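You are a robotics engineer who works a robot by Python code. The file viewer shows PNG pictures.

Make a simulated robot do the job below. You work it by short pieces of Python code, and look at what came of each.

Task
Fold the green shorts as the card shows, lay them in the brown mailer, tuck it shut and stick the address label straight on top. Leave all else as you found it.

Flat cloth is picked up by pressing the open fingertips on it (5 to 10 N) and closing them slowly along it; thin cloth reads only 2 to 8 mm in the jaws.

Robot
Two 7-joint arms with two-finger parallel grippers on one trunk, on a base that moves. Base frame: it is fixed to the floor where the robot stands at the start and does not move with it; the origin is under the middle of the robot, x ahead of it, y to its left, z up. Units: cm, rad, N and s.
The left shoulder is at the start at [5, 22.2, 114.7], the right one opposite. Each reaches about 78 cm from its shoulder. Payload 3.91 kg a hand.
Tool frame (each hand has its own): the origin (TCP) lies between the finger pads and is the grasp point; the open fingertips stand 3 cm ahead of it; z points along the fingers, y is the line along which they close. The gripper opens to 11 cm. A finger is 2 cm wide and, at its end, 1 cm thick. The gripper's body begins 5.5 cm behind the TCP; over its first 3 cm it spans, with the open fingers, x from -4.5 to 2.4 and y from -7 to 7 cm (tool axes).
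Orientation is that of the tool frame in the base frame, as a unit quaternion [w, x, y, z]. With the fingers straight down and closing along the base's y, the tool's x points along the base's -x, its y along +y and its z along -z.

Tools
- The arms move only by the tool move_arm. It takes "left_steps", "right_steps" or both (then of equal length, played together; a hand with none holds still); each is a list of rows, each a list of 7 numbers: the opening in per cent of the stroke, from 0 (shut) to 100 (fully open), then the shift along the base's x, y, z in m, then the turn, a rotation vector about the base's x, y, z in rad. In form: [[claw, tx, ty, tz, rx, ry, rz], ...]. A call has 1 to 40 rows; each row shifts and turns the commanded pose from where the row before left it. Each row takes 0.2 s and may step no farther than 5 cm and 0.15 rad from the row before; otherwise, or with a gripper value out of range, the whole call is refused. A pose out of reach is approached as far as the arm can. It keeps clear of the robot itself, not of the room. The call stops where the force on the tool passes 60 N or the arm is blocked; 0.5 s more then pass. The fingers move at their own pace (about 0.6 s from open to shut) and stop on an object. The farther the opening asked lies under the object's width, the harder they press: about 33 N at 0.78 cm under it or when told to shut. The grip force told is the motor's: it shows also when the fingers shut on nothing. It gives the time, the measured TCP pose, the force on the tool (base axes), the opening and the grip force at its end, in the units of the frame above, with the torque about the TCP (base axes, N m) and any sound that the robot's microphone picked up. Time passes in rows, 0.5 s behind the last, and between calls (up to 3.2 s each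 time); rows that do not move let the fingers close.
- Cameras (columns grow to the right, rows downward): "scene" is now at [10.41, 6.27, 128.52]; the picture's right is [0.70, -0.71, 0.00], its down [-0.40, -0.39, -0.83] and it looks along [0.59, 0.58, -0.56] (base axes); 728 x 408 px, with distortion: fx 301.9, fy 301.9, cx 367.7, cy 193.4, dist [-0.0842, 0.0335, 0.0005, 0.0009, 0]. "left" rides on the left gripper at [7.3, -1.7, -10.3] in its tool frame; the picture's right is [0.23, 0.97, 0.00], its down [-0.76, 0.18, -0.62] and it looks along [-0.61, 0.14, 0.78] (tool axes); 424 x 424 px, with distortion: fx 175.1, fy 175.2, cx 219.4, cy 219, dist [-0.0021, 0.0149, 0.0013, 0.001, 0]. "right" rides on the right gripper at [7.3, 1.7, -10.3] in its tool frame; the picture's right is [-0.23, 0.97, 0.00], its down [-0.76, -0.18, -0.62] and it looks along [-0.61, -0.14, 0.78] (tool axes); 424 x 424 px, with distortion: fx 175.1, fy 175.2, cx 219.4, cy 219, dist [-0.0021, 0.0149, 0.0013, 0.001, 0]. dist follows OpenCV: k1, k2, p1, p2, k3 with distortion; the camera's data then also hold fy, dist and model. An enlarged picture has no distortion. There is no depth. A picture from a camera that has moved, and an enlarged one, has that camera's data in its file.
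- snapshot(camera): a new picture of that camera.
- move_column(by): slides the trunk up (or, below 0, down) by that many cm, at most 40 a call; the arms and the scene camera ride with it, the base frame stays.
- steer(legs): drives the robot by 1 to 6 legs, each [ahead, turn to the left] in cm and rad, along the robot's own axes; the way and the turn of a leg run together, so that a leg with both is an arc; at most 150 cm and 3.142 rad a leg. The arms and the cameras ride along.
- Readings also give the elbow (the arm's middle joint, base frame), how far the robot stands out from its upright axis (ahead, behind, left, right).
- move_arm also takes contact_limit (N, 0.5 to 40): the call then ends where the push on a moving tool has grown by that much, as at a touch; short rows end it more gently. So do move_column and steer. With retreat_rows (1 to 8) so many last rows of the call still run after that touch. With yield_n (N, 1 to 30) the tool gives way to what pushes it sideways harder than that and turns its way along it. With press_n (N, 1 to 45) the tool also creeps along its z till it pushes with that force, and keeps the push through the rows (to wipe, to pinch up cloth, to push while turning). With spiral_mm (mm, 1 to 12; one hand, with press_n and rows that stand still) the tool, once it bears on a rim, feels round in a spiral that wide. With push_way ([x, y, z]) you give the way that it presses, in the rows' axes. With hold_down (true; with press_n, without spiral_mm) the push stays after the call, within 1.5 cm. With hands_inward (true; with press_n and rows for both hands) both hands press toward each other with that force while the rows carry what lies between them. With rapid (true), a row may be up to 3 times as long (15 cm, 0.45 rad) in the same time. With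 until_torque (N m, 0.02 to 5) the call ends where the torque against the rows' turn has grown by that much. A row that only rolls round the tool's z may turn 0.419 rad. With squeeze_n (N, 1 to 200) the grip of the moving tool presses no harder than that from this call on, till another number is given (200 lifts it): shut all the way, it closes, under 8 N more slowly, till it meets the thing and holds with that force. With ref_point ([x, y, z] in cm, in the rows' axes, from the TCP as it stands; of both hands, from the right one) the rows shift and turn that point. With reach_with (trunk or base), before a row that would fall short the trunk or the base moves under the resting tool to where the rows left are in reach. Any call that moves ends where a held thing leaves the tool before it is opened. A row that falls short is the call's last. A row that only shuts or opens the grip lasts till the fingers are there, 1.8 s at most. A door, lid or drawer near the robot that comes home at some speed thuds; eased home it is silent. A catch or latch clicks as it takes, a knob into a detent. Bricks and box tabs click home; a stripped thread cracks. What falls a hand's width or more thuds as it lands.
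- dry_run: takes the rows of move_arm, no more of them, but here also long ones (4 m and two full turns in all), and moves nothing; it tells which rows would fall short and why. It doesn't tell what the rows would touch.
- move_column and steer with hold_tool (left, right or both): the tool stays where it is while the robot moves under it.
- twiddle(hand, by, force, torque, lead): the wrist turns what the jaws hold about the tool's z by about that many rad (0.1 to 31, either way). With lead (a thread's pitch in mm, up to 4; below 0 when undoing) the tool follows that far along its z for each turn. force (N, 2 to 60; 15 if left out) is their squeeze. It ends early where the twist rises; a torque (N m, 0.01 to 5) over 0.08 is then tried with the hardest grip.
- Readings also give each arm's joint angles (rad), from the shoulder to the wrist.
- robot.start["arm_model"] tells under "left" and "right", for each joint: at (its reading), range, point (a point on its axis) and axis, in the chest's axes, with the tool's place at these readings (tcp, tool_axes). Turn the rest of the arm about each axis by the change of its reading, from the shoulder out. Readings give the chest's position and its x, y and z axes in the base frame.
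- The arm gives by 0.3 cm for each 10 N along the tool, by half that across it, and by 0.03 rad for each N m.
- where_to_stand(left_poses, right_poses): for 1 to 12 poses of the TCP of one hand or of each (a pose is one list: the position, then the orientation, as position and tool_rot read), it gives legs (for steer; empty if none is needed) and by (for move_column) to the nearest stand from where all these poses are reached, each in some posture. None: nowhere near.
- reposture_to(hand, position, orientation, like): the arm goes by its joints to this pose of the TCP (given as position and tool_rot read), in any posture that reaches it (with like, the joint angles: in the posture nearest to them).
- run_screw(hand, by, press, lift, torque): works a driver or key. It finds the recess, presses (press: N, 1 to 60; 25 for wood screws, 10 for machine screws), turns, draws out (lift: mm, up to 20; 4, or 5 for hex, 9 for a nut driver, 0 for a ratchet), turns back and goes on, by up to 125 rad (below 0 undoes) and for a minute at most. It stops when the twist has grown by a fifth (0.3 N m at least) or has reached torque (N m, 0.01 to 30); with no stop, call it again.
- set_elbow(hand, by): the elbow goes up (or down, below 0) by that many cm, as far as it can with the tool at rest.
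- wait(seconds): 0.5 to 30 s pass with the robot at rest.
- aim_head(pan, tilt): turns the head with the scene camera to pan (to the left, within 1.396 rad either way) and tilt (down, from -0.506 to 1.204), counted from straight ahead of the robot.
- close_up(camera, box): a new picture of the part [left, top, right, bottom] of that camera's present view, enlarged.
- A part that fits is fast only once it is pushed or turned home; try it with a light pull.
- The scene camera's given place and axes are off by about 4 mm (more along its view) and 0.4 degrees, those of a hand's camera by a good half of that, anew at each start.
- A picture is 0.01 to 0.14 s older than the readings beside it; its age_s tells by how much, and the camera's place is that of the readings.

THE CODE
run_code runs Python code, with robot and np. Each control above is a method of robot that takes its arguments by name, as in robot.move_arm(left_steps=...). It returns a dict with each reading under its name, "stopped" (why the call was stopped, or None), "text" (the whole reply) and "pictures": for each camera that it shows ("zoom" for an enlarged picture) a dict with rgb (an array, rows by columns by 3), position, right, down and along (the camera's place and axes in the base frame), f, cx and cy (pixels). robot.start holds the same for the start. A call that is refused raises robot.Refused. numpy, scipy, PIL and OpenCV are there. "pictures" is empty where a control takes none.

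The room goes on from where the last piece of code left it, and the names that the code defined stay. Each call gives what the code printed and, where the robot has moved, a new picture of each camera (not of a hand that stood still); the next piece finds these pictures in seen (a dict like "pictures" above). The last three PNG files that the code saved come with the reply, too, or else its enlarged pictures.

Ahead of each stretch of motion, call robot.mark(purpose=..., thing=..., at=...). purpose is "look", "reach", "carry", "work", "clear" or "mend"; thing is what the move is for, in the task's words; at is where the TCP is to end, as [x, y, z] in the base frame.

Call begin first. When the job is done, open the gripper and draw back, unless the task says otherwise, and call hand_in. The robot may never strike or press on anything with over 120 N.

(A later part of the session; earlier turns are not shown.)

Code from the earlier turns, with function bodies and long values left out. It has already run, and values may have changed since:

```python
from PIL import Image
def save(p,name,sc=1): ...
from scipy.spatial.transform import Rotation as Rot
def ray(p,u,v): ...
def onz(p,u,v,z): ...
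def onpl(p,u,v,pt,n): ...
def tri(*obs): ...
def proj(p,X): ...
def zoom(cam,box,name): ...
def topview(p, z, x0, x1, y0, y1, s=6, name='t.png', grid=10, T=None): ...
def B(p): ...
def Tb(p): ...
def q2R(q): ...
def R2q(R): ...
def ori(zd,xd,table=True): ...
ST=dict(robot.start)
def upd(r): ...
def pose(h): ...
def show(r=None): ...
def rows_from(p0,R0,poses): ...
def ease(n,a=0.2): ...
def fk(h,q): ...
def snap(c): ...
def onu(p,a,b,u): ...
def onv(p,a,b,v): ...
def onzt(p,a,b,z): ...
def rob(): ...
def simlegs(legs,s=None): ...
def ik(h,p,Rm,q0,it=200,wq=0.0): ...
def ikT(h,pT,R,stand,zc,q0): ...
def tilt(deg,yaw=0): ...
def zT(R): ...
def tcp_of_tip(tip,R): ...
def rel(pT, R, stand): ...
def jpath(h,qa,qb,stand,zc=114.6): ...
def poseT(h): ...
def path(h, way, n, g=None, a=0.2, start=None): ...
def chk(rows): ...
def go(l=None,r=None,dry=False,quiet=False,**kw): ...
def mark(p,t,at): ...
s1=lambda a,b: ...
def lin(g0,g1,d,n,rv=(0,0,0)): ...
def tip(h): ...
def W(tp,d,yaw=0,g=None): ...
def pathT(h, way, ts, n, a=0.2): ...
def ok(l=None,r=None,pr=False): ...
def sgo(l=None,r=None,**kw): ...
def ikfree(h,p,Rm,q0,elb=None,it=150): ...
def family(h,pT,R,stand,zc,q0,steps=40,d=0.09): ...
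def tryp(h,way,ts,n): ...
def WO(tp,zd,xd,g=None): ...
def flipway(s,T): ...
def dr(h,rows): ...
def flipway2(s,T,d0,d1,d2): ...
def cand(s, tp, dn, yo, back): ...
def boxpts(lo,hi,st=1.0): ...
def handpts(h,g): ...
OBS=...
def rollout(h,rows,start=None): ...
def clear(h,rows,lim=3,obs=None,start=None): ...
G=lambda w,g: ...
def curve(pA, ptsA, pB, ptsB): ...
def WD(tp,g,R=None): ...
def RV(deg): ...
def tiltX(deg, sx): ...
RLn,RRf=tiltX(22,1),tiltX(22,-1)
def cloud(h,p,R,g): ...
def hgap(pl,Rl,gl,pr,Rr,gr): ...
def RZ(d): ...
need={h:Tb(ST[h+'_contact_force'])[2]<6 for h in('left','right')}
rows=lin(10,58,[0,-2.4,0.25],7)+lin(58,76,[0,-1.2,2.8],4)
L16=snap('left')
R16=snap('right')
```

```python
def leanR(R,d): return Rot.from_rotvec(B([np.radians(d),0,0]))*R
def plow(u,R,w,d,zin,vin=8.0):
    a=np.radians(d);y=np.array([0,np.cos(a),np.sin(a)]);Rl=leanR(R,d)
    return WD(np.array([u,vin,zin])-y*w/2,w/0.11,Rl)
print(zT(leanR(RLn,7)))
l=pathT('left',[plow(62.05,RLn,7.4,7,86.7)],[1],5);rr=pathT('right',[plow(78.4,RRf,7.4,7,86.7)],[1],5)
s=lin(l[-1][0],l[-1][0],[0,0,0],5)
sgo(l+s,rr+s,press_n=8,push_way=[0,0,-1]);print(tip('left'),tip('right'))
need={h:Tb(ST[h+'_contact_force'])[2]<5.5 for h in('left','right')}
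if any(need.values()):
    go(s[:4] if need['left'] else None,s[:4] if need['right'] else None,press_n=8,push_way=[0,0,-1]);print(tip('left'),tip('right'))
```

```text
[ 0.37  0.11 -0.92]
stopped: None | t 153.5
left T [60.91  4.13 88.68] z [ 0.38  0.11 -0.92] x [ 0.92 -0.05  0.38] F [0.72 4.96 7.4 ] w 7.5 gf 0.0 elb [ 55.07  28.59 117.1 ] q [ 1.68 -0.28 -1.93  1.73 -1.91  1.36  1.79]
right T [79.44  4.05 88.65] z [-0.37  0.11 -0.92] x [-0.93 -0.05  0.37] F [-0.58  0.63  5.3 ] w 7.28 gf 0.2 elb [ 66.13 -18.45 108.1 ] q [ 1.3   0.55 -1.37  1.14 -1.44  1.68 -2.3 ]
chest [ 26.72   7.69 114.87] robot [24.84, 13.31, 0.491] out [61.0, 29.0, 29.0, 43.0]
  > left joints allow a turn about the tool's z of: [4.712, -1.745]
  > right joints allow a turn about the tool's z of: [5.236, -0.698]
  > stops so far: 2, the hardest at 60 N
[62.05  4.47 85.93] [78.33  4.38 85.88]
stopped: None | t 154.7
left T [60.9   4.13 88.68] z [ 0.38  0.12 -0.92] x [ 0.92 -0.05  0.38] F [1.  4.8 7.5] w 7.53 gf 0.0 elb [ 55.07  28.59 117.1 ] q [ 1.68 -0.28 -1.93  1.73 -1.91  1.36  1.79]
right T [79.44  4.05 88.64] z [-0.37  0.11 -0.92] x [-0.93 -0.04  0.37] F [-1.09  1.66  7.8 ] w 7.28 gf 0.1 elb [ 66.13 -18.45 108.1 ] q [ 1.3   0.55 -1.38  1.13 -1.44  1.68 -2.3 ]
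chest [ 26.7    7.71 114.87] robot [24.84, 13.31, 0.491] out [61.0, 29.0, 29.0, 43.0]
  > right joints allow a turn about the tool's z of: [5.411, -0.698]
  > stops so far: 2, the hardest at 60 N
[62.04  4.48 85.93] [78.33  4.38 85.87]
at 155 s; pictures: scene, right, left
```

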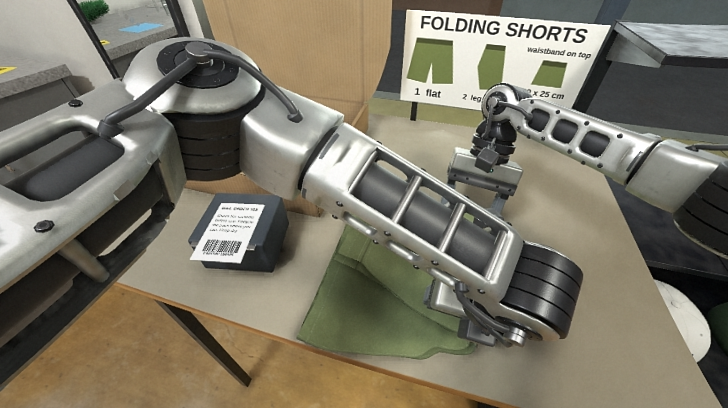

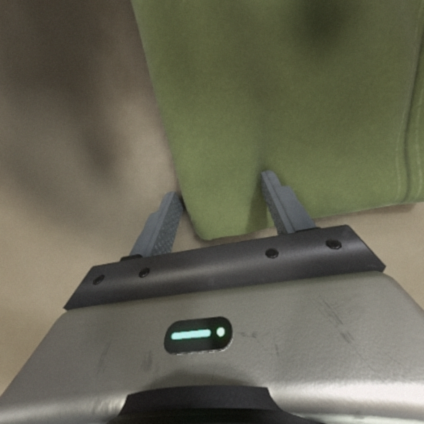

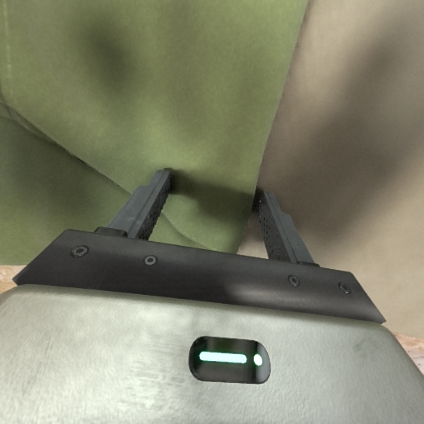

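```python
def plowrows(h,u,R,n=12):
    p0,R0=pose(h);ps=[]
    for i in range(n):
        k=(i+1)/n;w=7.4+(2.0-7.4)*k;d=7+6*k**1.5
        p,Rk,g=plow(u,R,w,d,86.33-0.1*k,vin=8.1);ps.append((g,B(p),Rk))
    return rows_from(p0,R0,ps)+lin(12,0,[0,0,0],3)
l=plowrows('left',62.05,RLn);rr=plowrows('right',78.35,RRf)
mark('work','folded shorts (grip round the fold)',[61,6.5,89])
sgo(l,rr,press_n=8,push_way=[0,0,-1]);print(tip('left'),tip('right'))
zoom('left',[130,110,300,280],'a.png');zoom('right',[130,110,300,280],'b.png');
```

```text
stopped: None | t 158.6
left T [61.    6.24 88.78] z [ 0.38  0.21 -0.9 ] x [ 0.93 -0.09  0.37] F [ 2.77  0.55 10.5 ] w 1.18 gf 33.1 elb [ 55.07  28.59 117.7 ] q [ 1.7  -0.28 -1.95  1.73 -1.87  1.42  1.75]
right T [79.45  6.57 88.84] z [-0.38  0.22 -0.9 ] x [-0.92 -0.09  0.37] F [-2.4   1.72  8.9 ] w 1.33 gf 22.5 elb [ 66.1  -17.62 107.4 ] q [ 1.27  0.52 -1.33  1.1  -1.4   1.63 -2.35]
chest [ 26.68   7.65 114.87] robot [24.84, 13.31, 0.491] out [62.0, 29.0, 29.0, 42.0]
  > left joints allow a turn about the tool's z of: [4.712, -1.571]
  > right joints allow a turn about the tool's z of: [5.411, -0.524]
  > stops so far: 2, the hardest at 60 N
[62.13  6.87 86.07] [78.3   7.23 86.15]
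at 159 s; pictures: scene, right, left, a.png, b.png
```

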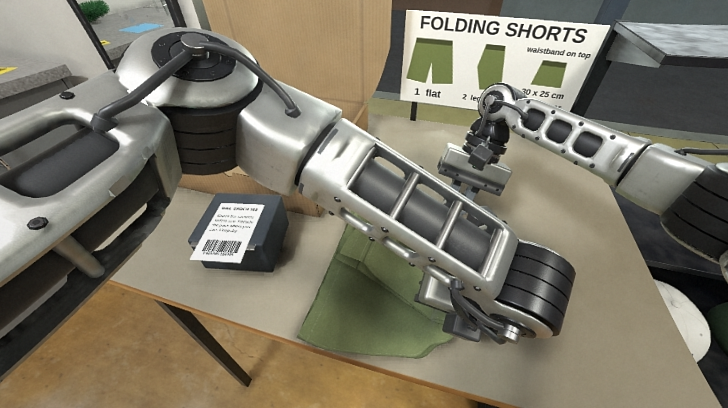

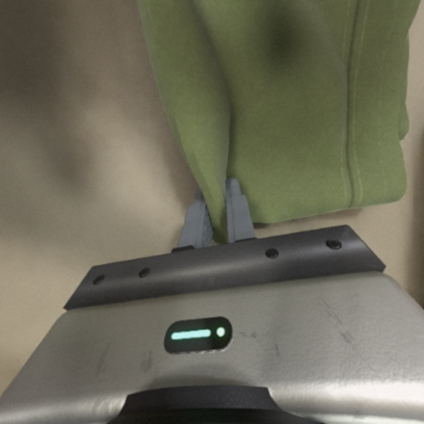

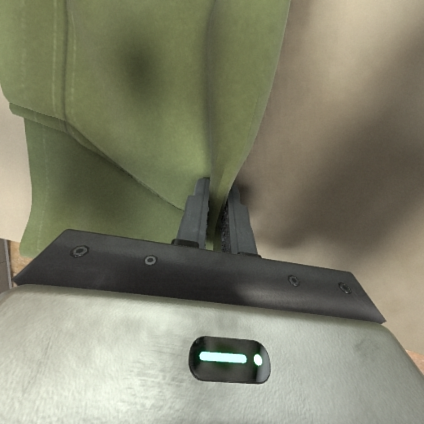

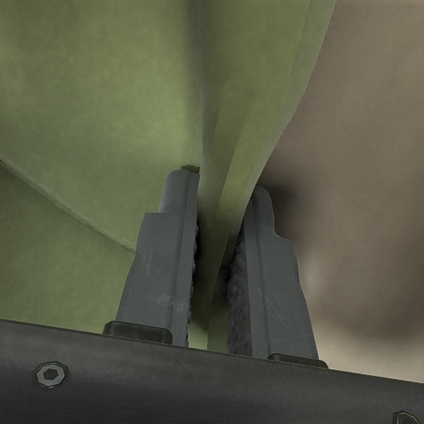

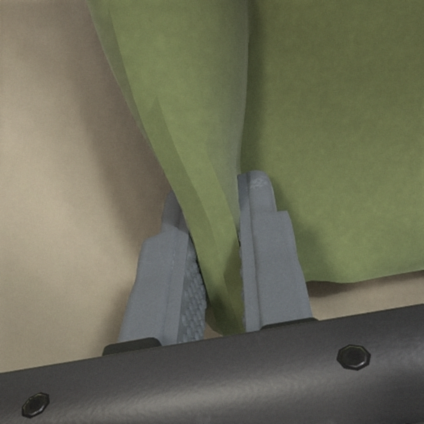

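```python
def two(vl,z,d,du=0): return WD([62.1+du,vl,z],0,leanR(RLn,d)),WD([78.3+du,vl+0.2,z],0,leanR(RRf,d))
ws=[two(9,92,10),two(14,99,5),two(18,105,0)]
l=pathT('left',[w[0] for w in ws],[.32,.68,1],13);rr=pathT('right',[w[1] for w in ws],[.32,.68,1],13)
print(chk(l),clear('left',l,3),clear('right',rr,3))
mark('carry','folded shorts',ws[-1][0][0])
sgo(l,rr);print(tip('left'),tip('right'))
```

```text
(np.float64(2.28), np.float64(0.024)) {('finger', 'table'): (1.1, 1)} {('finger', 'table'): (1.2, 1)}
stopped: None | t 161.9
left T [ 60.96  18.05 107.37] z [ 0.37 -0.   -0.93] x [ 0.93 -0.    0.37] F [ 2.31 -0.68 -2.  ] w 1.08 gf 29.9 elb [ 48.15  46.37 125.5 ] q [ 1.96  0.38 -1.55  2.09 -1.55  1.48  1.45]
right T [ 79.53  18.06 107.39] z [-0.37 -0.01 -0.93] x [-0.93  0.    0.37] F [-3.07  0.95 -0.5 ] w 1.18 gf 33.1 elb [ 63.79   1.24 120.09] q [ 1.76 -0.13 -1.57  0.3  -1.23  2.02 -2.35]
chest [ 26.8    7.64 114.69] robot [24.84, 13.31, 0.491] out [66.0, 29.0, 36.0, 29.0]
  > left joints allow a turn about the tool's z of: [4.363, -1.571]
  > right joints allow a turn about the tool's z of: [5.411, -0.698]
  > stops so far: 2, the hardest at 60 N
[ 62.06  18.05 104.58] [ 78.42  18.03 104.61]
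at 162 s; pictures: scene, right, left
```

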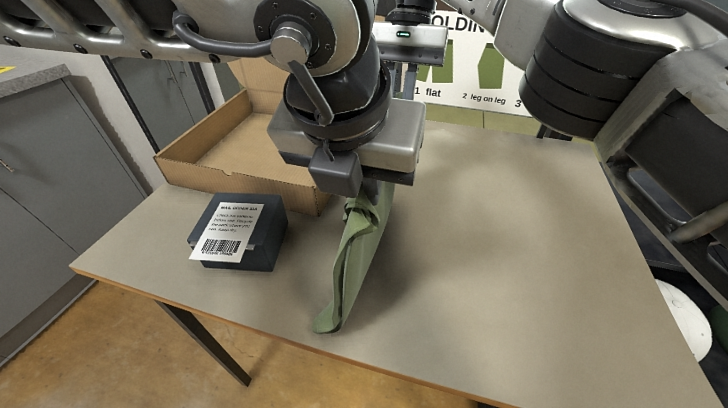

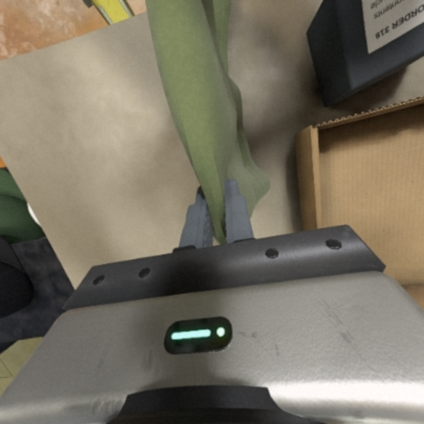

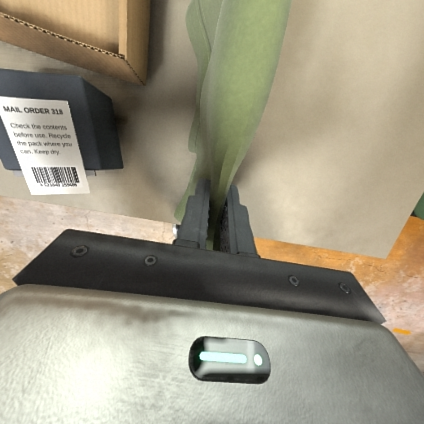

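```python
za=zoom('scene',[270,170,430,350],'a.png')
print('lowest corner if at u=52..55:',[onu(seen['scene'],318,333,u) for u in (52,54,56)],onzt(seen['scene'],318,333,85))
zoom('left',[130,0,330,250],'b.png');zoom('right',[110,0,330,250],'c.png');
```

```text
lowest corner if at u=52..55: [array([52.  , 21.59, 88.02]), array([54.  , 23.16, 82.13]), array([56.  , 24.74, 76.25])] [53.03 22.39 85.  ]
at 164 s; pictures: a.png, b.png, c.png
```

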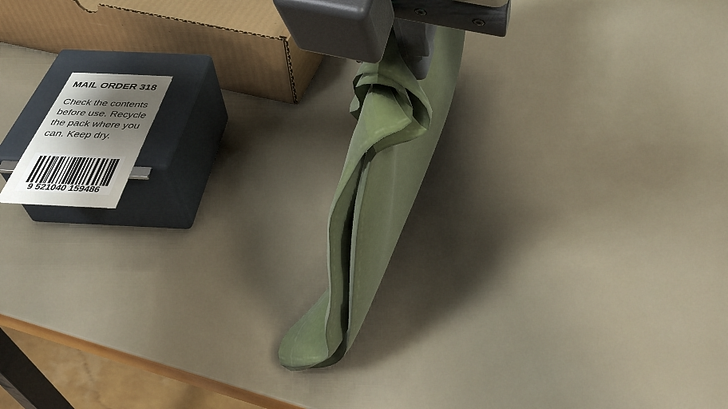

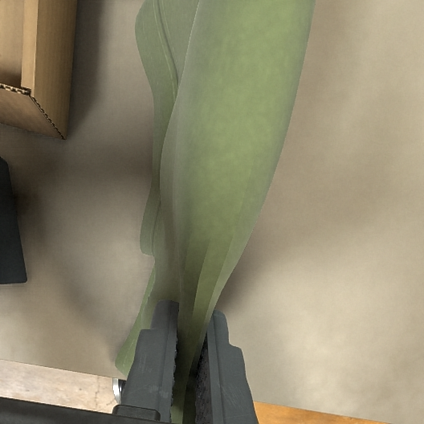

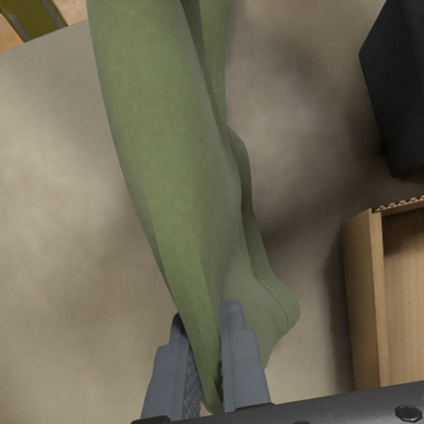

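```python
zb_=robot.close_up(camera='left',box=[130,0,330,250])['pictures']['zoom'];zc_=robot.close_up(camera='right',box=[110,0,330,250])['pictures']['zoom']
L17=snap('left');R17=snap('right')
X,e=tri((zb_,118,368),(za,281,357));print('hem corner',Tb(X),e)
X,e=tri((zb_,141,250),(zc_,228,125));print('waist near corner?',Tb(X),e)
X,e=tri((zb_,135,25),(zc_,298,312));print('waist far corner?',Tb(X),e)
for z in (85,87,89): print(z,onzt(zb_,141,250,z),onzt(zc_,228,125,z),onzt(zb_,135,25,z),onzt(zc_,298,312,z))
```

```text
hem corner [52.99 23.16 86.05] [0.15, 0.15]
waist near corner? [65.6  21.57 91.93] [0.66, 0.66]
waist far corner? [81.06 24.95 89.85] [0.37, 0.37]
85 [65.89 22.85 85.  ] [62.97 21.17 85.  ] [83.83 26.24 85.  ] [81.8  25.33 85.  ]
87 [65.78 22.67 87.  ] [63.76 21.09 87.  ] [82.68 25.86 87.  ] [81.5  25.02 87.  ]
89 [65.68 22.49 89.  ] [64.54 21.02 89.  ] [81.54 25.49 89.  ] [81.2 24.7 89. ]
at 164 s; pictures: 323_zoom.png, 324_zoom.png
```

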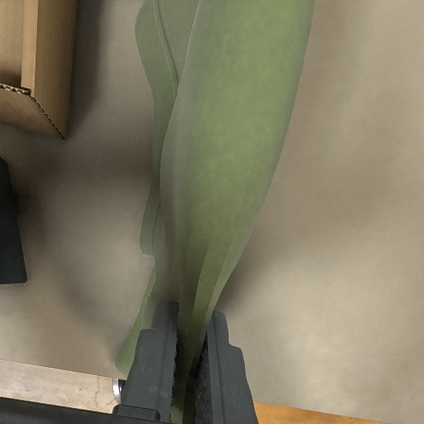

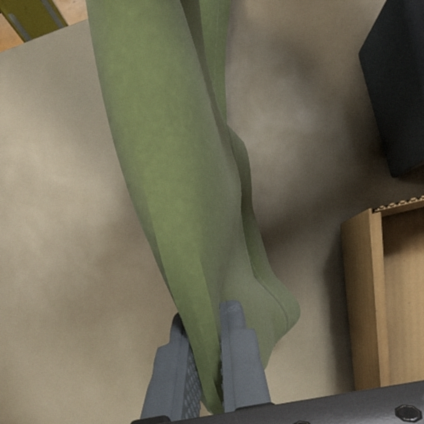

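```python
def both(c,yaw,lean=0,tl=22,g=0,half=8.15):
    # c: point between the fingertips; yaw of the bundle (0: fold along u); lean about the fold's line
    Z=RZ(yaw);d=Z.apply([1,0,0]);c=np.array(c,float)
    return WD(c-d*half,g,Z*leanR(tiltX(tl,1),lean)),WD(c+d*half,g,Z*leanR(tiltX(tl,-1),lean))
def pair(ws,ts,n,a=0.2): return pathT('left',[w[0] for w in ws],ts,n,a),pathT('right',[w[1] for w in ws],ts,n,a)
yw=-90+np.degrees(rob()[2])
for z in (114.5,):
  for uc in (69,66):
    ws=[both([69,18,109.5],-8),both([uc,18.5,113.5],-28),both([uc,19,z],-50),both([uc,19.5,z],yw)]
    l,rr=pair(ws,[.25,.5,.75,1],16);print(uc,chk(l),dr('left',l),dr('right',rr),ok(l,rr,pr=None))
```

```text
69 (np.float64(1.75), np.float64(0.12)) OK OK True
66 (np.float64(1.86), np.float64(0.12)) OK OK True
at 164 s; pictures: scene
```

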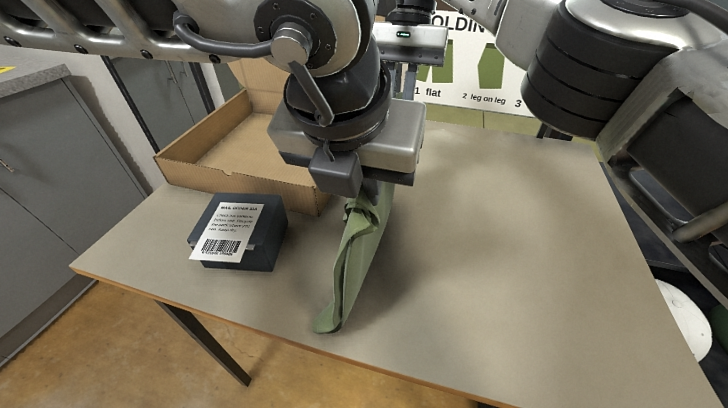

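```python
ws=[both([69,18,109.5],-8),both([68,18.5,113.7],-28),both([68,19,115],-50),both([68,19.5,115],yw)]
l,rr=pair(ws,[.25,.5,.75,1],17)
mark('carry','folded shorts',ws[-1][0][0])
sgo(l,rr);print(tip('left'),tip('right'))
S18=snap('scene')
```

```text
stopped: None | t 168.3
left T [ 65.36  28.43 117.78] z [ 0.1  -0.36 -0.93] x [ 0.27 -0.89  0.38] F [ 1.44 -1.42 -1.1 ] w 1.05 gf 28.5 elb [ 44.37  52.26 121.7 ] q [ 1.82  0.62 -1.22  1.61 -1.14  1.7  -0.42]
right T [ 70.56  10.61 117.81] z [-0.11  0.36 -0.93] x [-0.26  0.89  0.37] F [ 0.87  3.19 -0.3 ] w 1.08 gf 32.6 elb [ 63.43 -22.08 126.4 ] q [ 2.06  0.65 -1.55  1.61 -0.96  1.54 -0.53]
chest [ 26.79   7.65 114.73] robot [24.84, 13.31, 0.491] out [48.0, 29.0, 45.0, 45.0]
  > left joints allow a turn about the tool's z of: [2.618, -4.014]
  > right joints allow a turn about the tool's z of: [4.014, -2.618]
  > stops so far: 2, the hardest at 60 N
[ 65.66  27.34 115.  ] [ 70.24  11.68 115.03]
at 169 s; pictures: scene, right, left
```

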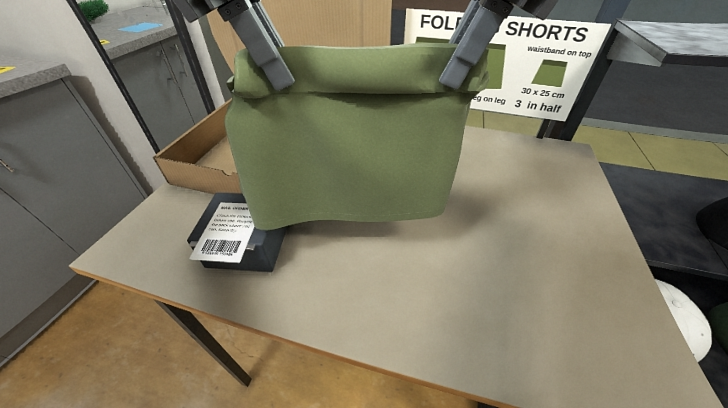

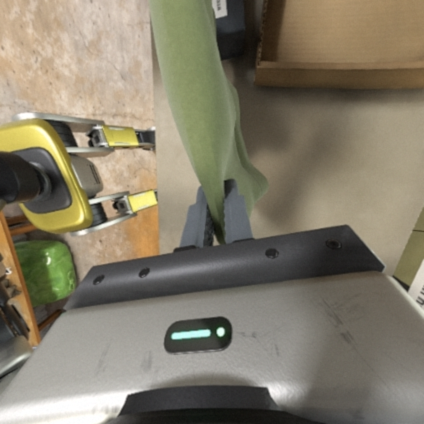

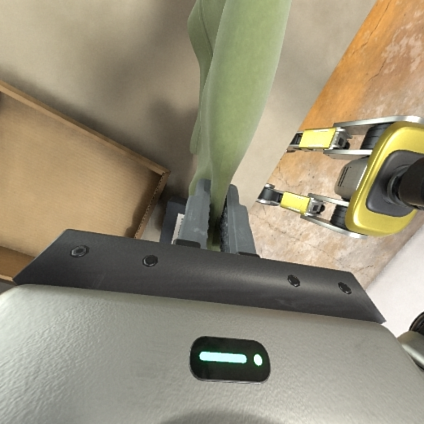

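```python
L18=snap('left');R18=snap('right')
hd=rob()[2];n=B([np.cos(hd),np.sin(hd),0]);c=B([68,19.5,115])
def relb(X): 
    d=Tb(X)-[26.79,7.65,0];return Rot.from_rotvec([0,0,-hd]).apply(d)
for nm,a in dict(hemcorner=(258,230),hemmid=(340,219),hemR=(441,216),leftmost=(226,128),right=(466,110),foldL=(236,50),foldR=(489,47),crest=(360,45),tuck=(360,93)).items():
    print(nm,relb(onpl(S18,*a,c,n)))
zr_=zoom('right',[0,90,170,260],'a.png');zl2=zoom('left',[254,90,424,260],'b.png')
for a,b in [((88,226),(388,128)),((55,121),(350,228))]:
    X,e=tri((R18,*a),(L18,*b));print(relb(X),e)
for a,b in [((88,226),(350,228)),((55,121),(388,128))]:
    X,e=tri((R18,*a),(L18,*b));print(relb(X),e)
```

```text
hemcorner [42.88 17.   91.07]
hemmid [42.88  3.91 93.61]
hemR [ 42.88 -11.19  94.16]
leftmost [ 42.88  16.28 109.34]
right [ 42.88 -11.17 111.44]
foldL [ 42.88  12.62 118.02]
foldR [ 42.88 -12.02 118.21]
crest [ 42.88   0.5  118.28]
tuck [ 42.88   0.58 113.38]
[ -5.5  -15.4   78.71] [0.82, 0.82]
[ 1.04 13.53 84.46] [1.54, 1.54]
[ 80.77  -0.17 166.17] [0.12, 0.12]
[ 30.49  -0.08 114.89] [0.2, 0.2]
at 170 s; pictures: a.png, b.png
```

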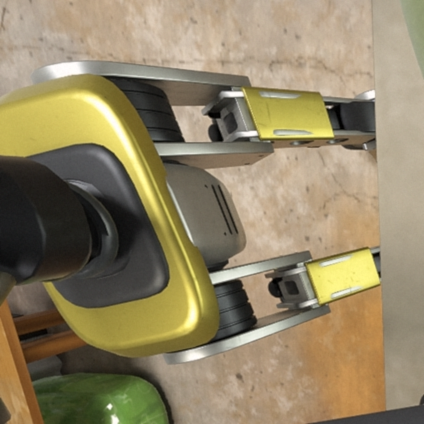

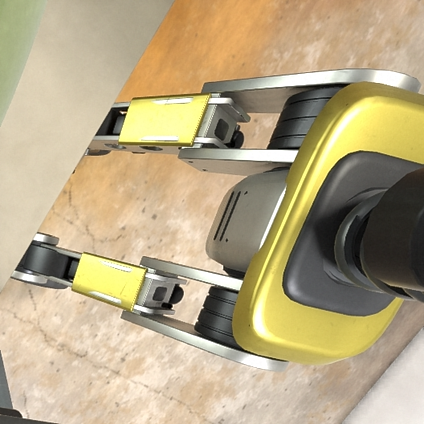

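```python
show()
za=zoom('scene',[170,160,350,280],'a.png');zb_=zoom('scene',[200,10,520,150],'b.png');zc_=zoom('left',[140,130,260,250],'c.png')
```

```text
left T [ 65.36  28.43 117.78] z [ 0.1  -0.36 -0.93] x [ 0.27 -0.89  0.38] F [ 1.44 -1.42 -1.1 ] w 1.05 gf 28.5 elb [ 44.37  52.26 121.7 ] q [ 1.82  0.62 -1.22  1.61 -1.14  1.7  -0.42]
right T [ 70.56  10.61 117.81] z [-0.11  0.36 -0.93] x [-0.26  0.89  0.37] F [ 0.87  3.19 -0.3 ] w 1.08 gf 32.6 elb [ 63.43 -22.08 126.4 ] q [ 2.06  0.65 -1.55  1.61 -0.96  1.54 -0.53]
chest [ 26.79   7.65 114.73] robot [24.84, 13.31, 0.491] out [48.0, 29.0, 45.0, 45.0]
at 170 s; pictures: a.png, b.png, c.png
```

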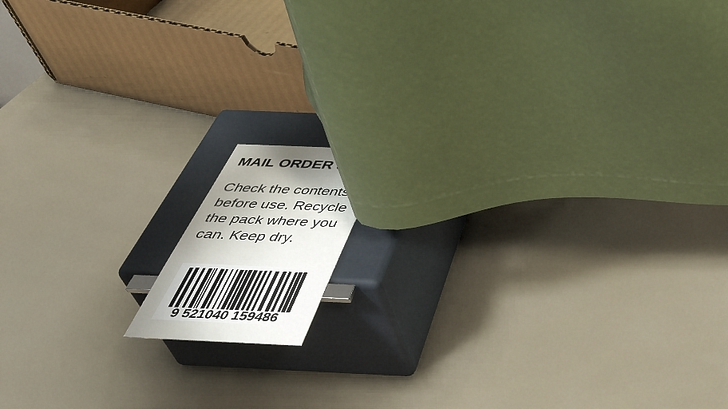

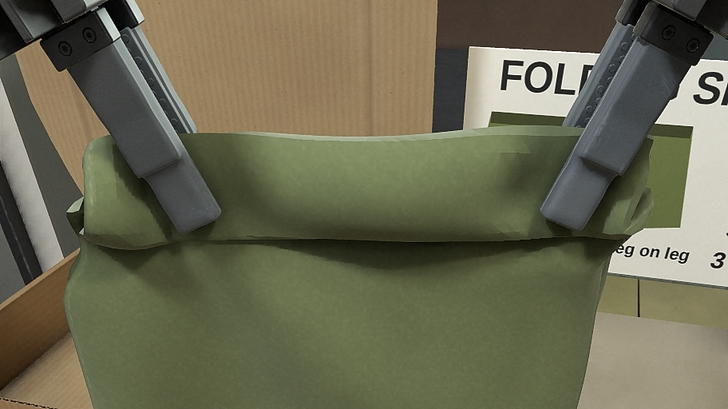

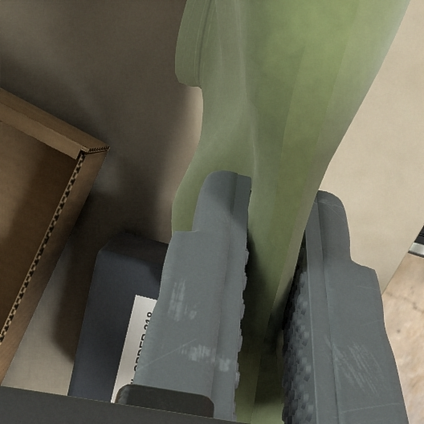

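```python
legs=[[0,1.25],[28,0],[5,-1.536],[6,0]]
print(simlegs(legs))
mark('carry','folded shorts',[79,48,124])
r=upd(robot.move_column(by=6));print(r['stopped'],tip('left'))
r=upd(robot.steer(legs=legs));show(r);print(rob(),tip('left'),tip('right'))
```

```text
[37.26 39.1  -0.  ]
None [ 65.73  27.38 120.94]
stopped: None | t 181.1
left T [ 79.63  48.69 123.76] z [ 0.01 -0.37 -0.93] x [ 0.03 -0.93  0.37] F [ 0.46 -1.73 -1.1 ] w 0.99 gf 26.8 elb [ 65.7   77.24 127.9 ] q [ 1.83  0.62 -1.23  1.61 -1.15  1.7  -0.41]
right T [ 79.97  30.13 123.74] z [-0.01  0.37 -0.93] x [-0.01  0.93  0.37] F [-0.67  1.67 -1.7 ] w 1.02 gf 32.7 elb [ 64.35   0.51 132.5 ] q [ 2.06  0.65 -1.55  1.61 -0.96  1.53 -0.53]
chest [ 36.94  38.92 120.83] robot [28.41, 45.6, 0.217] out [49.0, 29.0, 45.0, 45.0]
  > stops so far: 2, the hardest at 60 N
(np.float64(37.09778506185701), np.float64(38.86183788119469), 0.01200000000000001) [ 79.65  47.57 120.98] [ 79.95  31.25 120.96]
at 181 s; pictures: scene, right, left
```

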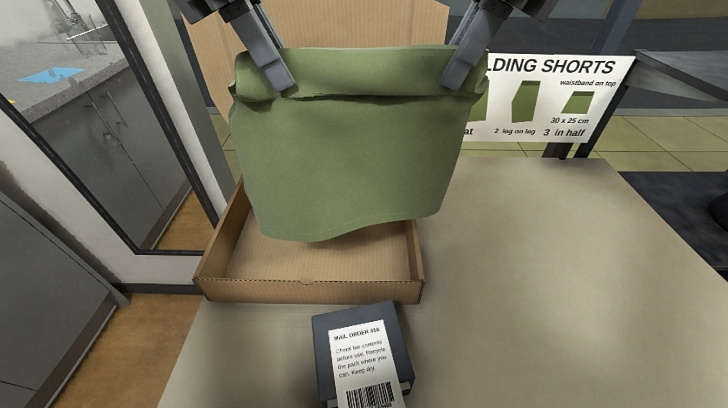

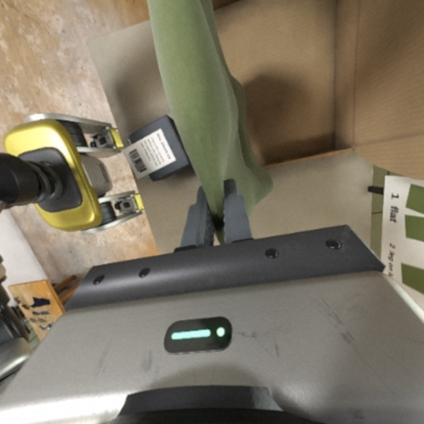

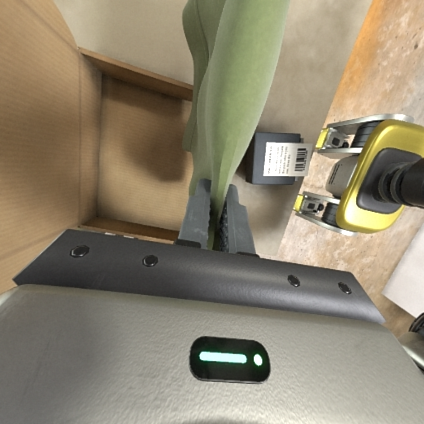

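```python
S19=snap('scene');L19=snap('left');R19=snap('right')
za=zoom('scene',[170,150,460,315],'a.png')
topview(S19,92.0,65,112,22,75,s=13,name='b.png',T=B,grid=5)
Image.fromarray(np.hstack([topview(L19,92.0,65,112,22,75,s=9,name=None,T=B,grid=5),topview(R19,92.0,65,112,22,75,s=9,name=None,T=B,grid=5)])).save('c.png')
for nm,a in dict(hemcorner=(265,235),hemlow=(312,243),hemmid=(370,226),hemR=(439,214),leftmost=(228,116),right=(466,112),foldL=(233,70),foldR=(490,75),crest=(360,45),tuck=(360,95)).items():
    print(nm,onu(S19,*a,79.5))
```

```text
hemcorner [79.5  55.8  95.98]
hemlow [79.5  48.47 94.11]
hemmid [79.5  39.05 98.46]
hemR [ 79.5   28.99 101.22]
leftmost [ 79.5   55.19 117.01]
right [ 79.5   28.59 117.56]
foldL [ 79.5   53.09 122.2 ]
foldR [ 79.5   27.01 121.75]
crest [ 79.5   40.14 124.47]
tuck [ 79.5   40.21 119.4 ]
at 185 s; pictures: a.png, b.png, c.png
```

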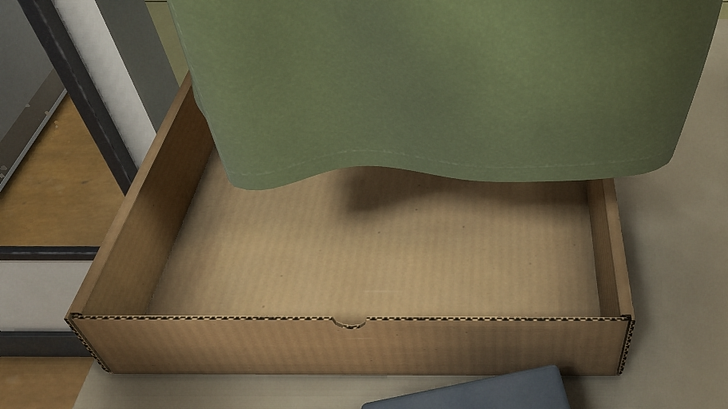

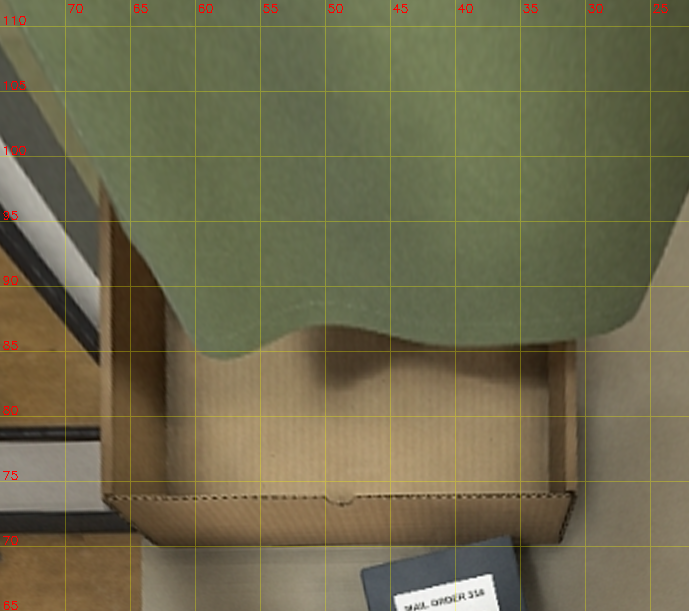

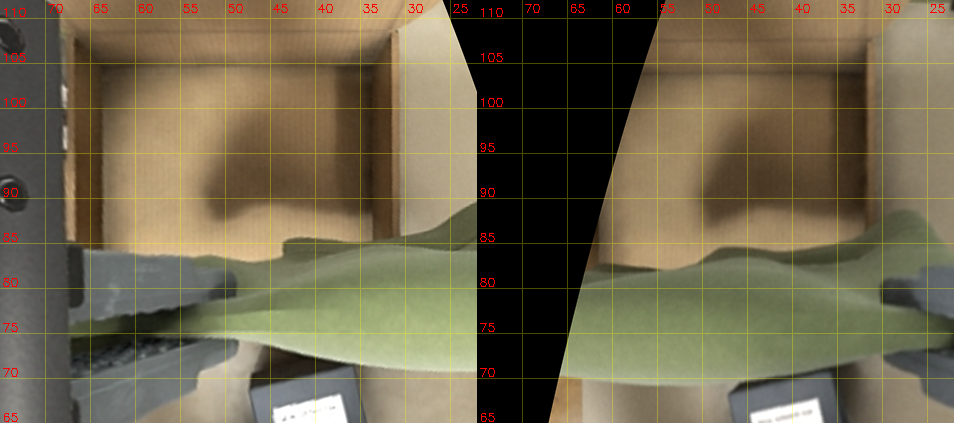

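```python
zoom('scene',[200,10,520,150],'a.png');zoom('scene',[210,30,330,130],'b.png')
S19b=snap('scene');print(np.abs(S19b['rgb'][150:260,220:460].astype(int)-S19['rgb'][150:260,220:460]).mean())
Image.fromarray(np.hstack([S18['rgb'][10:270,200:520],S19b['rgb'][10:270,200:520]])).resize((1280,520),Image.LANCZOS).save('c.png')
```

```text
1.5880934343434343
at 185 s; pictures: a.png, b.png, c.png
```

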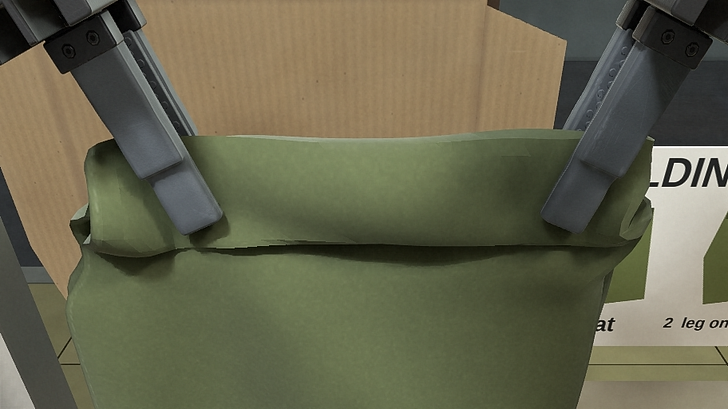

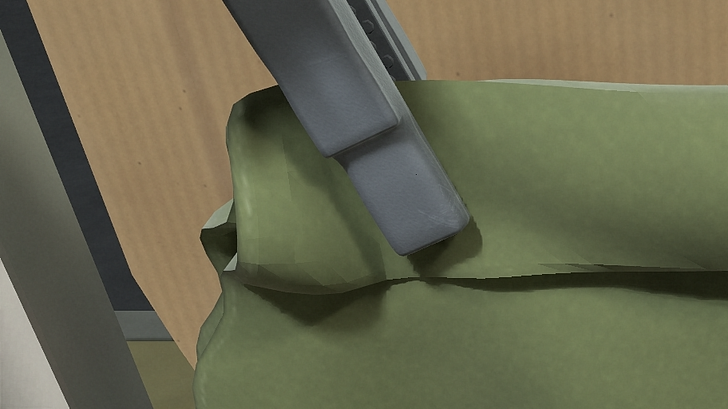

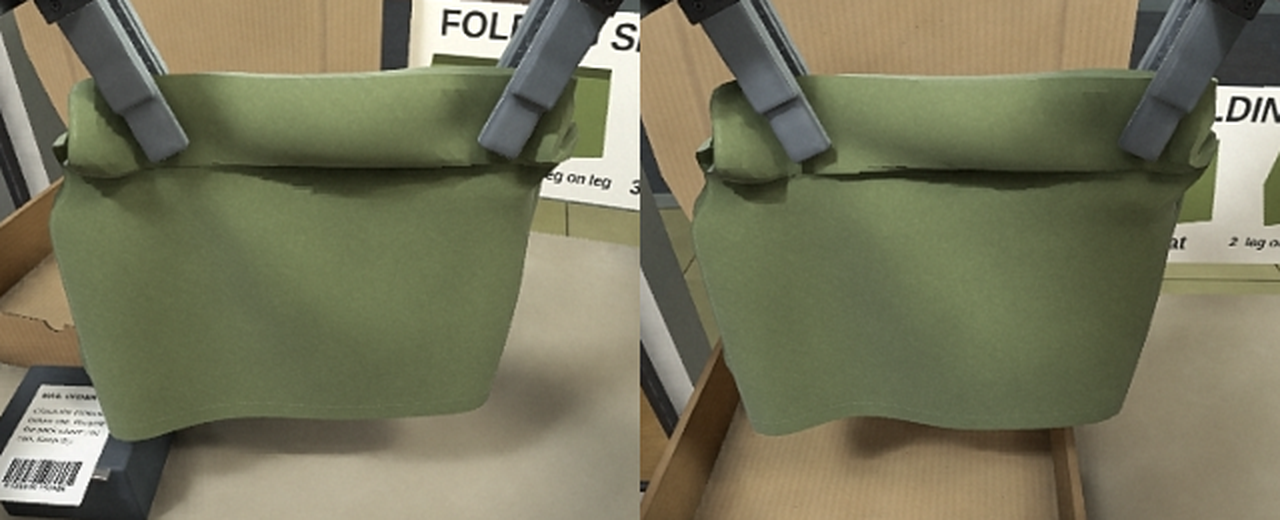

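```python
for nm,a in dict(hemcorner=(258,227),hemmid=(320,217),hemmid2=(380,223),hemR=(436,219)).items(): print(nm,onu(S19b,*a,79.5))
OBS['wallR']=([73.6,30.8,85],[107.5,31.8,92.1]);OBS['wallL']=([73.6,66.1,85],[107.5,67.1,92.1]);OBS['lid']=([107,25,92],[110,73,133])
OBS['table']=([50.8,-27.2,82.8],[116,67.5,85.0])
print(zT(both([0,0,0],-90,25)[0][1]))
ws=[both([89,44.5,117.5],-90,11),both([98,46.5,114.5],-90,22),both([101.3,46.5,110.5],-90,26)]
l,rr=pair(ws,[.42,.78,1],16,a=.3);print(chk(l),clear('left',l,4),clear('right',rr,4))
mark('carry','folded shorts into the mailer',ws[-1][0][0])
sgo(l,rr);print(tip('left'),tip('right'))
```

```text
hemcorner [79.5  56.45 97.92]
hemmid [ 79.5   46.46 100.37]
hemmid2 [79.5  37.55 99.17]
hemR [ 79.5   29.27 100.14]
[ 0.39 -0.37 -0.84]
(np.float64(2.21), np.float64(0.043)) {('body', 'lid'): (2.5, 16)} {('body', 'lid'): (2.5, 16)}
stopped: None | t 189.4
left T [100.03  55.73 113.06] z [ 0.4  -0.38 -0.83] x [-0.17 -0.93  0.33] F [ 0.44  1.13 -1.1 ] w 0.96 gf 26.9 elb [ 67.55  75.84 121.6 ] q [ 1.58  0.56 -1.29  1.15 -1.58  1.26 -1.11]
right T [ 99.99  37.18 113.06] z [ 0.41  0.37 -0.83] x [-0.16  0.93  0.34] F [-0.97  1.73  1.4 ] w 1.02 gf 33.1 elb [ 70.8   10.92 127.  ] q [ 1.79  0.28 -1.69  1.07 -1.39  1.04 -0.85]
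chest [ 36.94  38.92 120.89] robot [28.44, 45.61, 0.217] out [67.0, 29.0, 44.0, 35.0]
  > left joints allow a turn about the tool's z of: [1.745, -4.014]
  > right joints allow a turn about the tool's z of: [4.189, -2.094]
  > stops so far: 2, the hardest at 60 N
[101.24  54.61 110.56] [101.21  38.3  110.56]
at 190 s; pictures: scene, right, left
```

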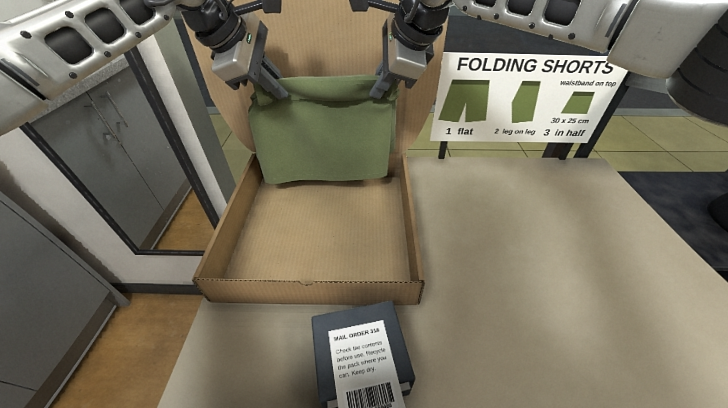

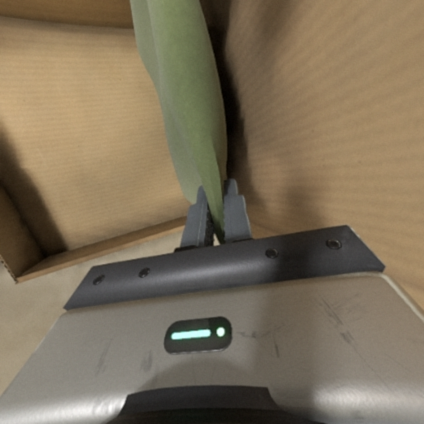

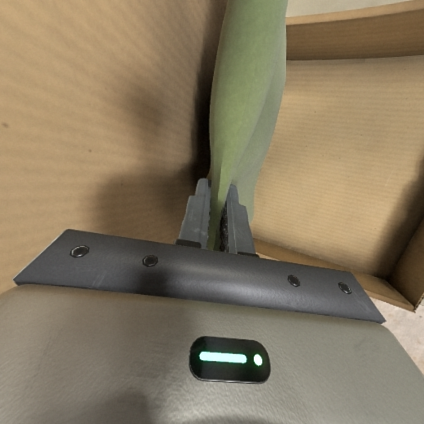

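```python
S20=snap('scene');L20=snap('left');R20=snap('right')
za=zoom('scene',[200,60,450,220],'a.png')
for u in (101,103,105): print(u,[onu(S20,*a,u) for a in [(266,183),(320,181),(386,178),(249,110),(397,105)]])
Image.fromarray(np.hstack([topview(L20,88,85,112,26,72,s=10,name=None,T=B,grid=5),topview(R20,88,85,112,26,72,s=10,name=None,T=B,grid=5)])).save('c.png')
```

```text
101 [array([101.  ,  63.03,  88.29]), array([101.  ,  50.44,  88.99]), array([101.  ,  35.56,  90.  ]), array([101.  ,  62.19, 106.66]), array([101.  ,  34.24, 107.63])]
103 [array([103.  ,  63.96,  86.55]), array([103.  ,  50.88,  87.27]), array([103.  ,  35.42,  88.33]), array([103.  ,  63.08, 105.63]), array([103.  ,  34.05, 106.63])]
105 [array([105.  ,  64.89,  84.81]), array([105.  ,  51.32,  85.55]), array([105.  ,  35.29,  86.65]), array([105.  ,  63.98, 104.6 ]), array([105.  ,  33.86, 105.64])]
at 190 s; pictures: a.png, c.png
```

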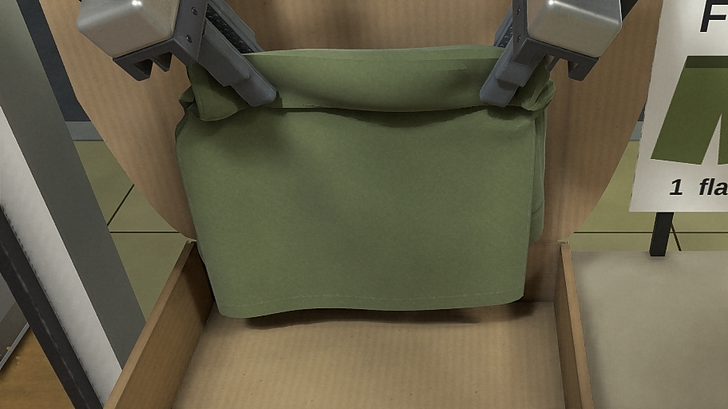

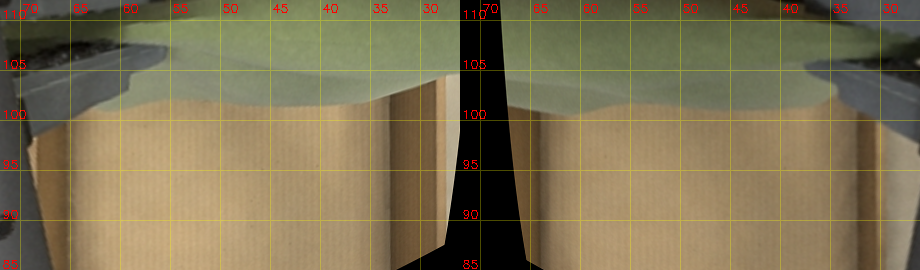

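```python
ws=[both([101.6,46.5,107],-90,26),both([98.8,46.5,101.5],-90,28),both([93,46.5,95.3],-90,32),both([88.5,46.5,91],-90,34)]
l,rr=pair(ws,[.17,.45,.77,1],18,a=.2);cl,cr=clear('left',l,3),clear('right',rr,3);print(chk(l),cl,cr)
assert all(v[0]>1 for v in list(cl.values())+list(cr.values()))
mark('carry','folded shorts into the mailer',ws[-1][0][0])
sgo(l,rr);print(tip('left'),tip('right'))
zoom('scene',[180,120,450,310],'a.png');
```

```text
(np.float64(1.84), np.float64(0.014)) {('body', 'lid'): (2.2, 4)} {('body', 'lid'): (2.2, 4), ('body', 'wallR'): (1.4, 18)}
stopped: None | t 194.0
left T [86.94 55.79 93.31] z [ 0.52 -0.37 -0.77] x [-0.2  -0.93  0.31] F [ 1.1   0.38 -0.8 ] w 0.96 gf 26.3 elb [ 58.62  84.44 113.  ] q [ 1.13  0.95 -1.46  1.88 -2.17  0.76 -0.61]
right T [87.   37.29 93.35] z [ 0.52  0.38 -0.77] x [-0.21  0.93  0.31] F [0.94 0.11 3.8 ] w 1.02 gf 32.8 elb [ 69.27   4.49 118.7 ] q [ 1.52  0.5  -1.94  1.8  -2.37  0.75  0.04]
chest [ 36.92  38.92 120.81] robot [28.44, 45.61, 0.217] out [53.0, 29.0, 52.0, 41.0]
  > left joints allow a turn about the tool's z of: [3.316, -4.712]
  > right joints allow a turn about the tool's z of: [4.014, -3.84]
  > stops so far: 2, the hardest at 60 N
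[88.5  54.68 91.01] [88.55 38.42 91.04]
at 195 s; pictures: scene, right, left, a.png
```

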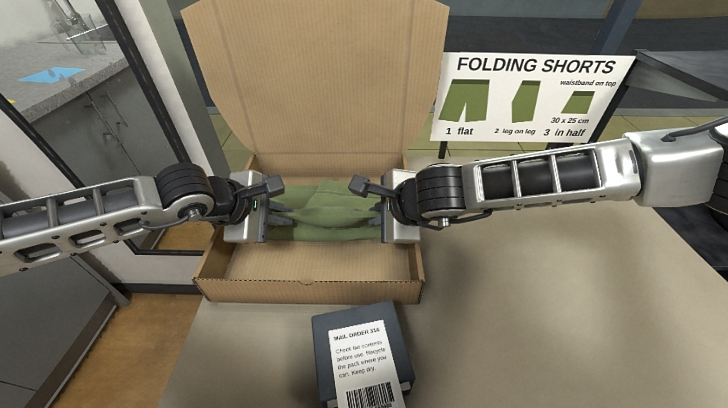

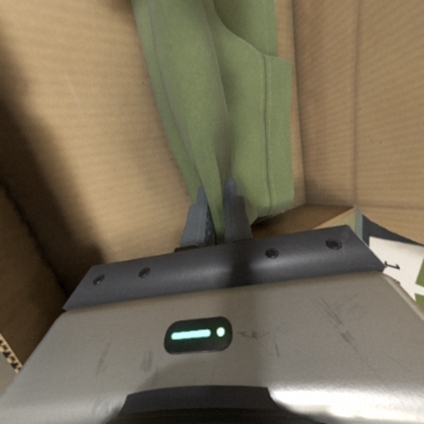

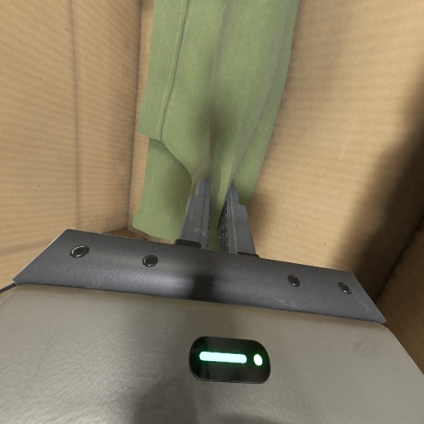

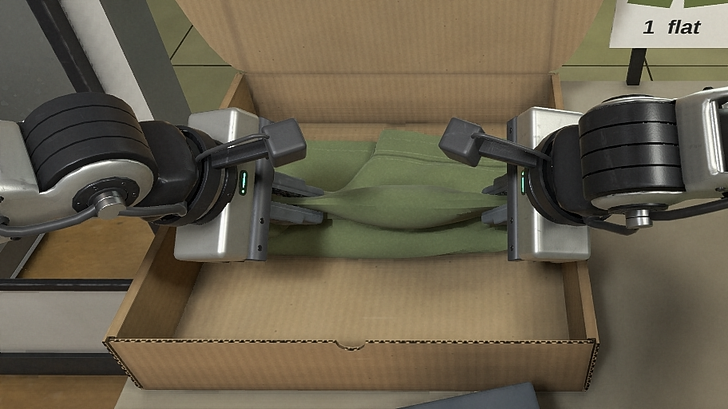

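```python
S21=snap('scene');L21=snap('left');R21=snap('right')
Image.fromarray(np.hstack([topview(L21,86.3,74,110,28,70,s=12,name=None,T=B,grid=5),topview(R21,86.3,74,110,28,70,s=12,name=None,T=B,grid=5)])).save('a.png')
X,e=tri((L21,139,130),(R21,289,60));print('waist near corner',Tb(X),e)
print('hem L',onzt(L21,132,228,85.7),onzt(L21,147,165,85.7),'waist far',onzt(R21,294,203,86.8))
```

```text
waist near corner [102.97  50.41  88.06] [0.33, 0.33]
hem L [106.38  65.64  85.7 ] [104.26  54.67  85.7 ] waist far [102.62  33.16  86.8 ]
at 198 s; pictures: a.png
```

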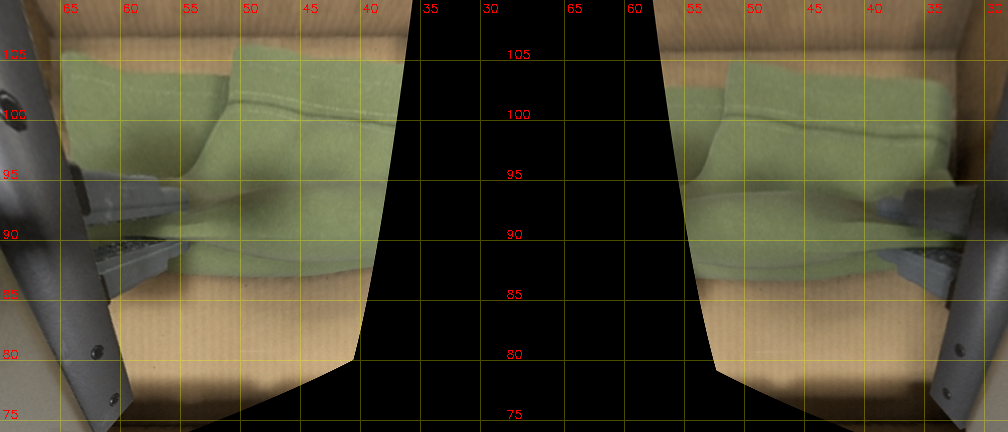

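```python
ws=[both([87.3,46.7,89.8],-90,26,g=0),both([85.3,46.7,89.4],-90,14,g=52)]
l,rr=pair(ws,[.4,1],9,a=.2);cl,cr=clear('left',l,3),clear('right',rr,3);print(chk(l),cl,cr)
assert all(v[0]>1 for v in list(cl.values())+list(cr.values()))
mark('clear','folded shorts',ws[-1][0][0])
sgo(l,rr);print(tip('left'),tip('right'))
zoom('scene',[180,120,450,310],'a.png');
```

```text
(np.float64(0.49), np.float64(0.045)) {} {('body', 'wallR'): (1.4, 1)}
stopped: None | t 200.0
left T [84.62 56.02 92.09] z [ 0.22 -0.38 -0.9 ] x [-0.09 -0.93  0.37] F [ 0.85  1.15 -0.8 ] w 5.67 gf 0.7 elb [ 60.24  83.38 113.7 ] q [ 1.2   0.89 -1.47  1.76 -1.74  0.99 -0.8 ]
right T [84.65 37.46 92.06] z [ 0.23  0.38 -0.9 ] x [-0.09  0.93  0.36] F [ 0.98 -0.2   2.1 ] w 5.74 gf 0.4 elb [ 69.94   5.78 120.1 ] q [ 1.57  0.45 -1.96  1.68 -1.76  0.74 -0.28]
chest [ 36.9   38.91 120.79] robot [28.44, 45.61, 0.217] out [52.0, 29.0, 51.0, 40.0]
  > left joints allow a turn about the tool's z of: [2.094, -3.84]
  > right joints allow a turn about the tool's z of: [3.491, -2.618]
  > stops so far: 2, the hardest at 60 N
[85.29 54.88 89.4 ] [85.34 38.59 89.37]
at 200 s; pictures: scene, right, left, a.png
```

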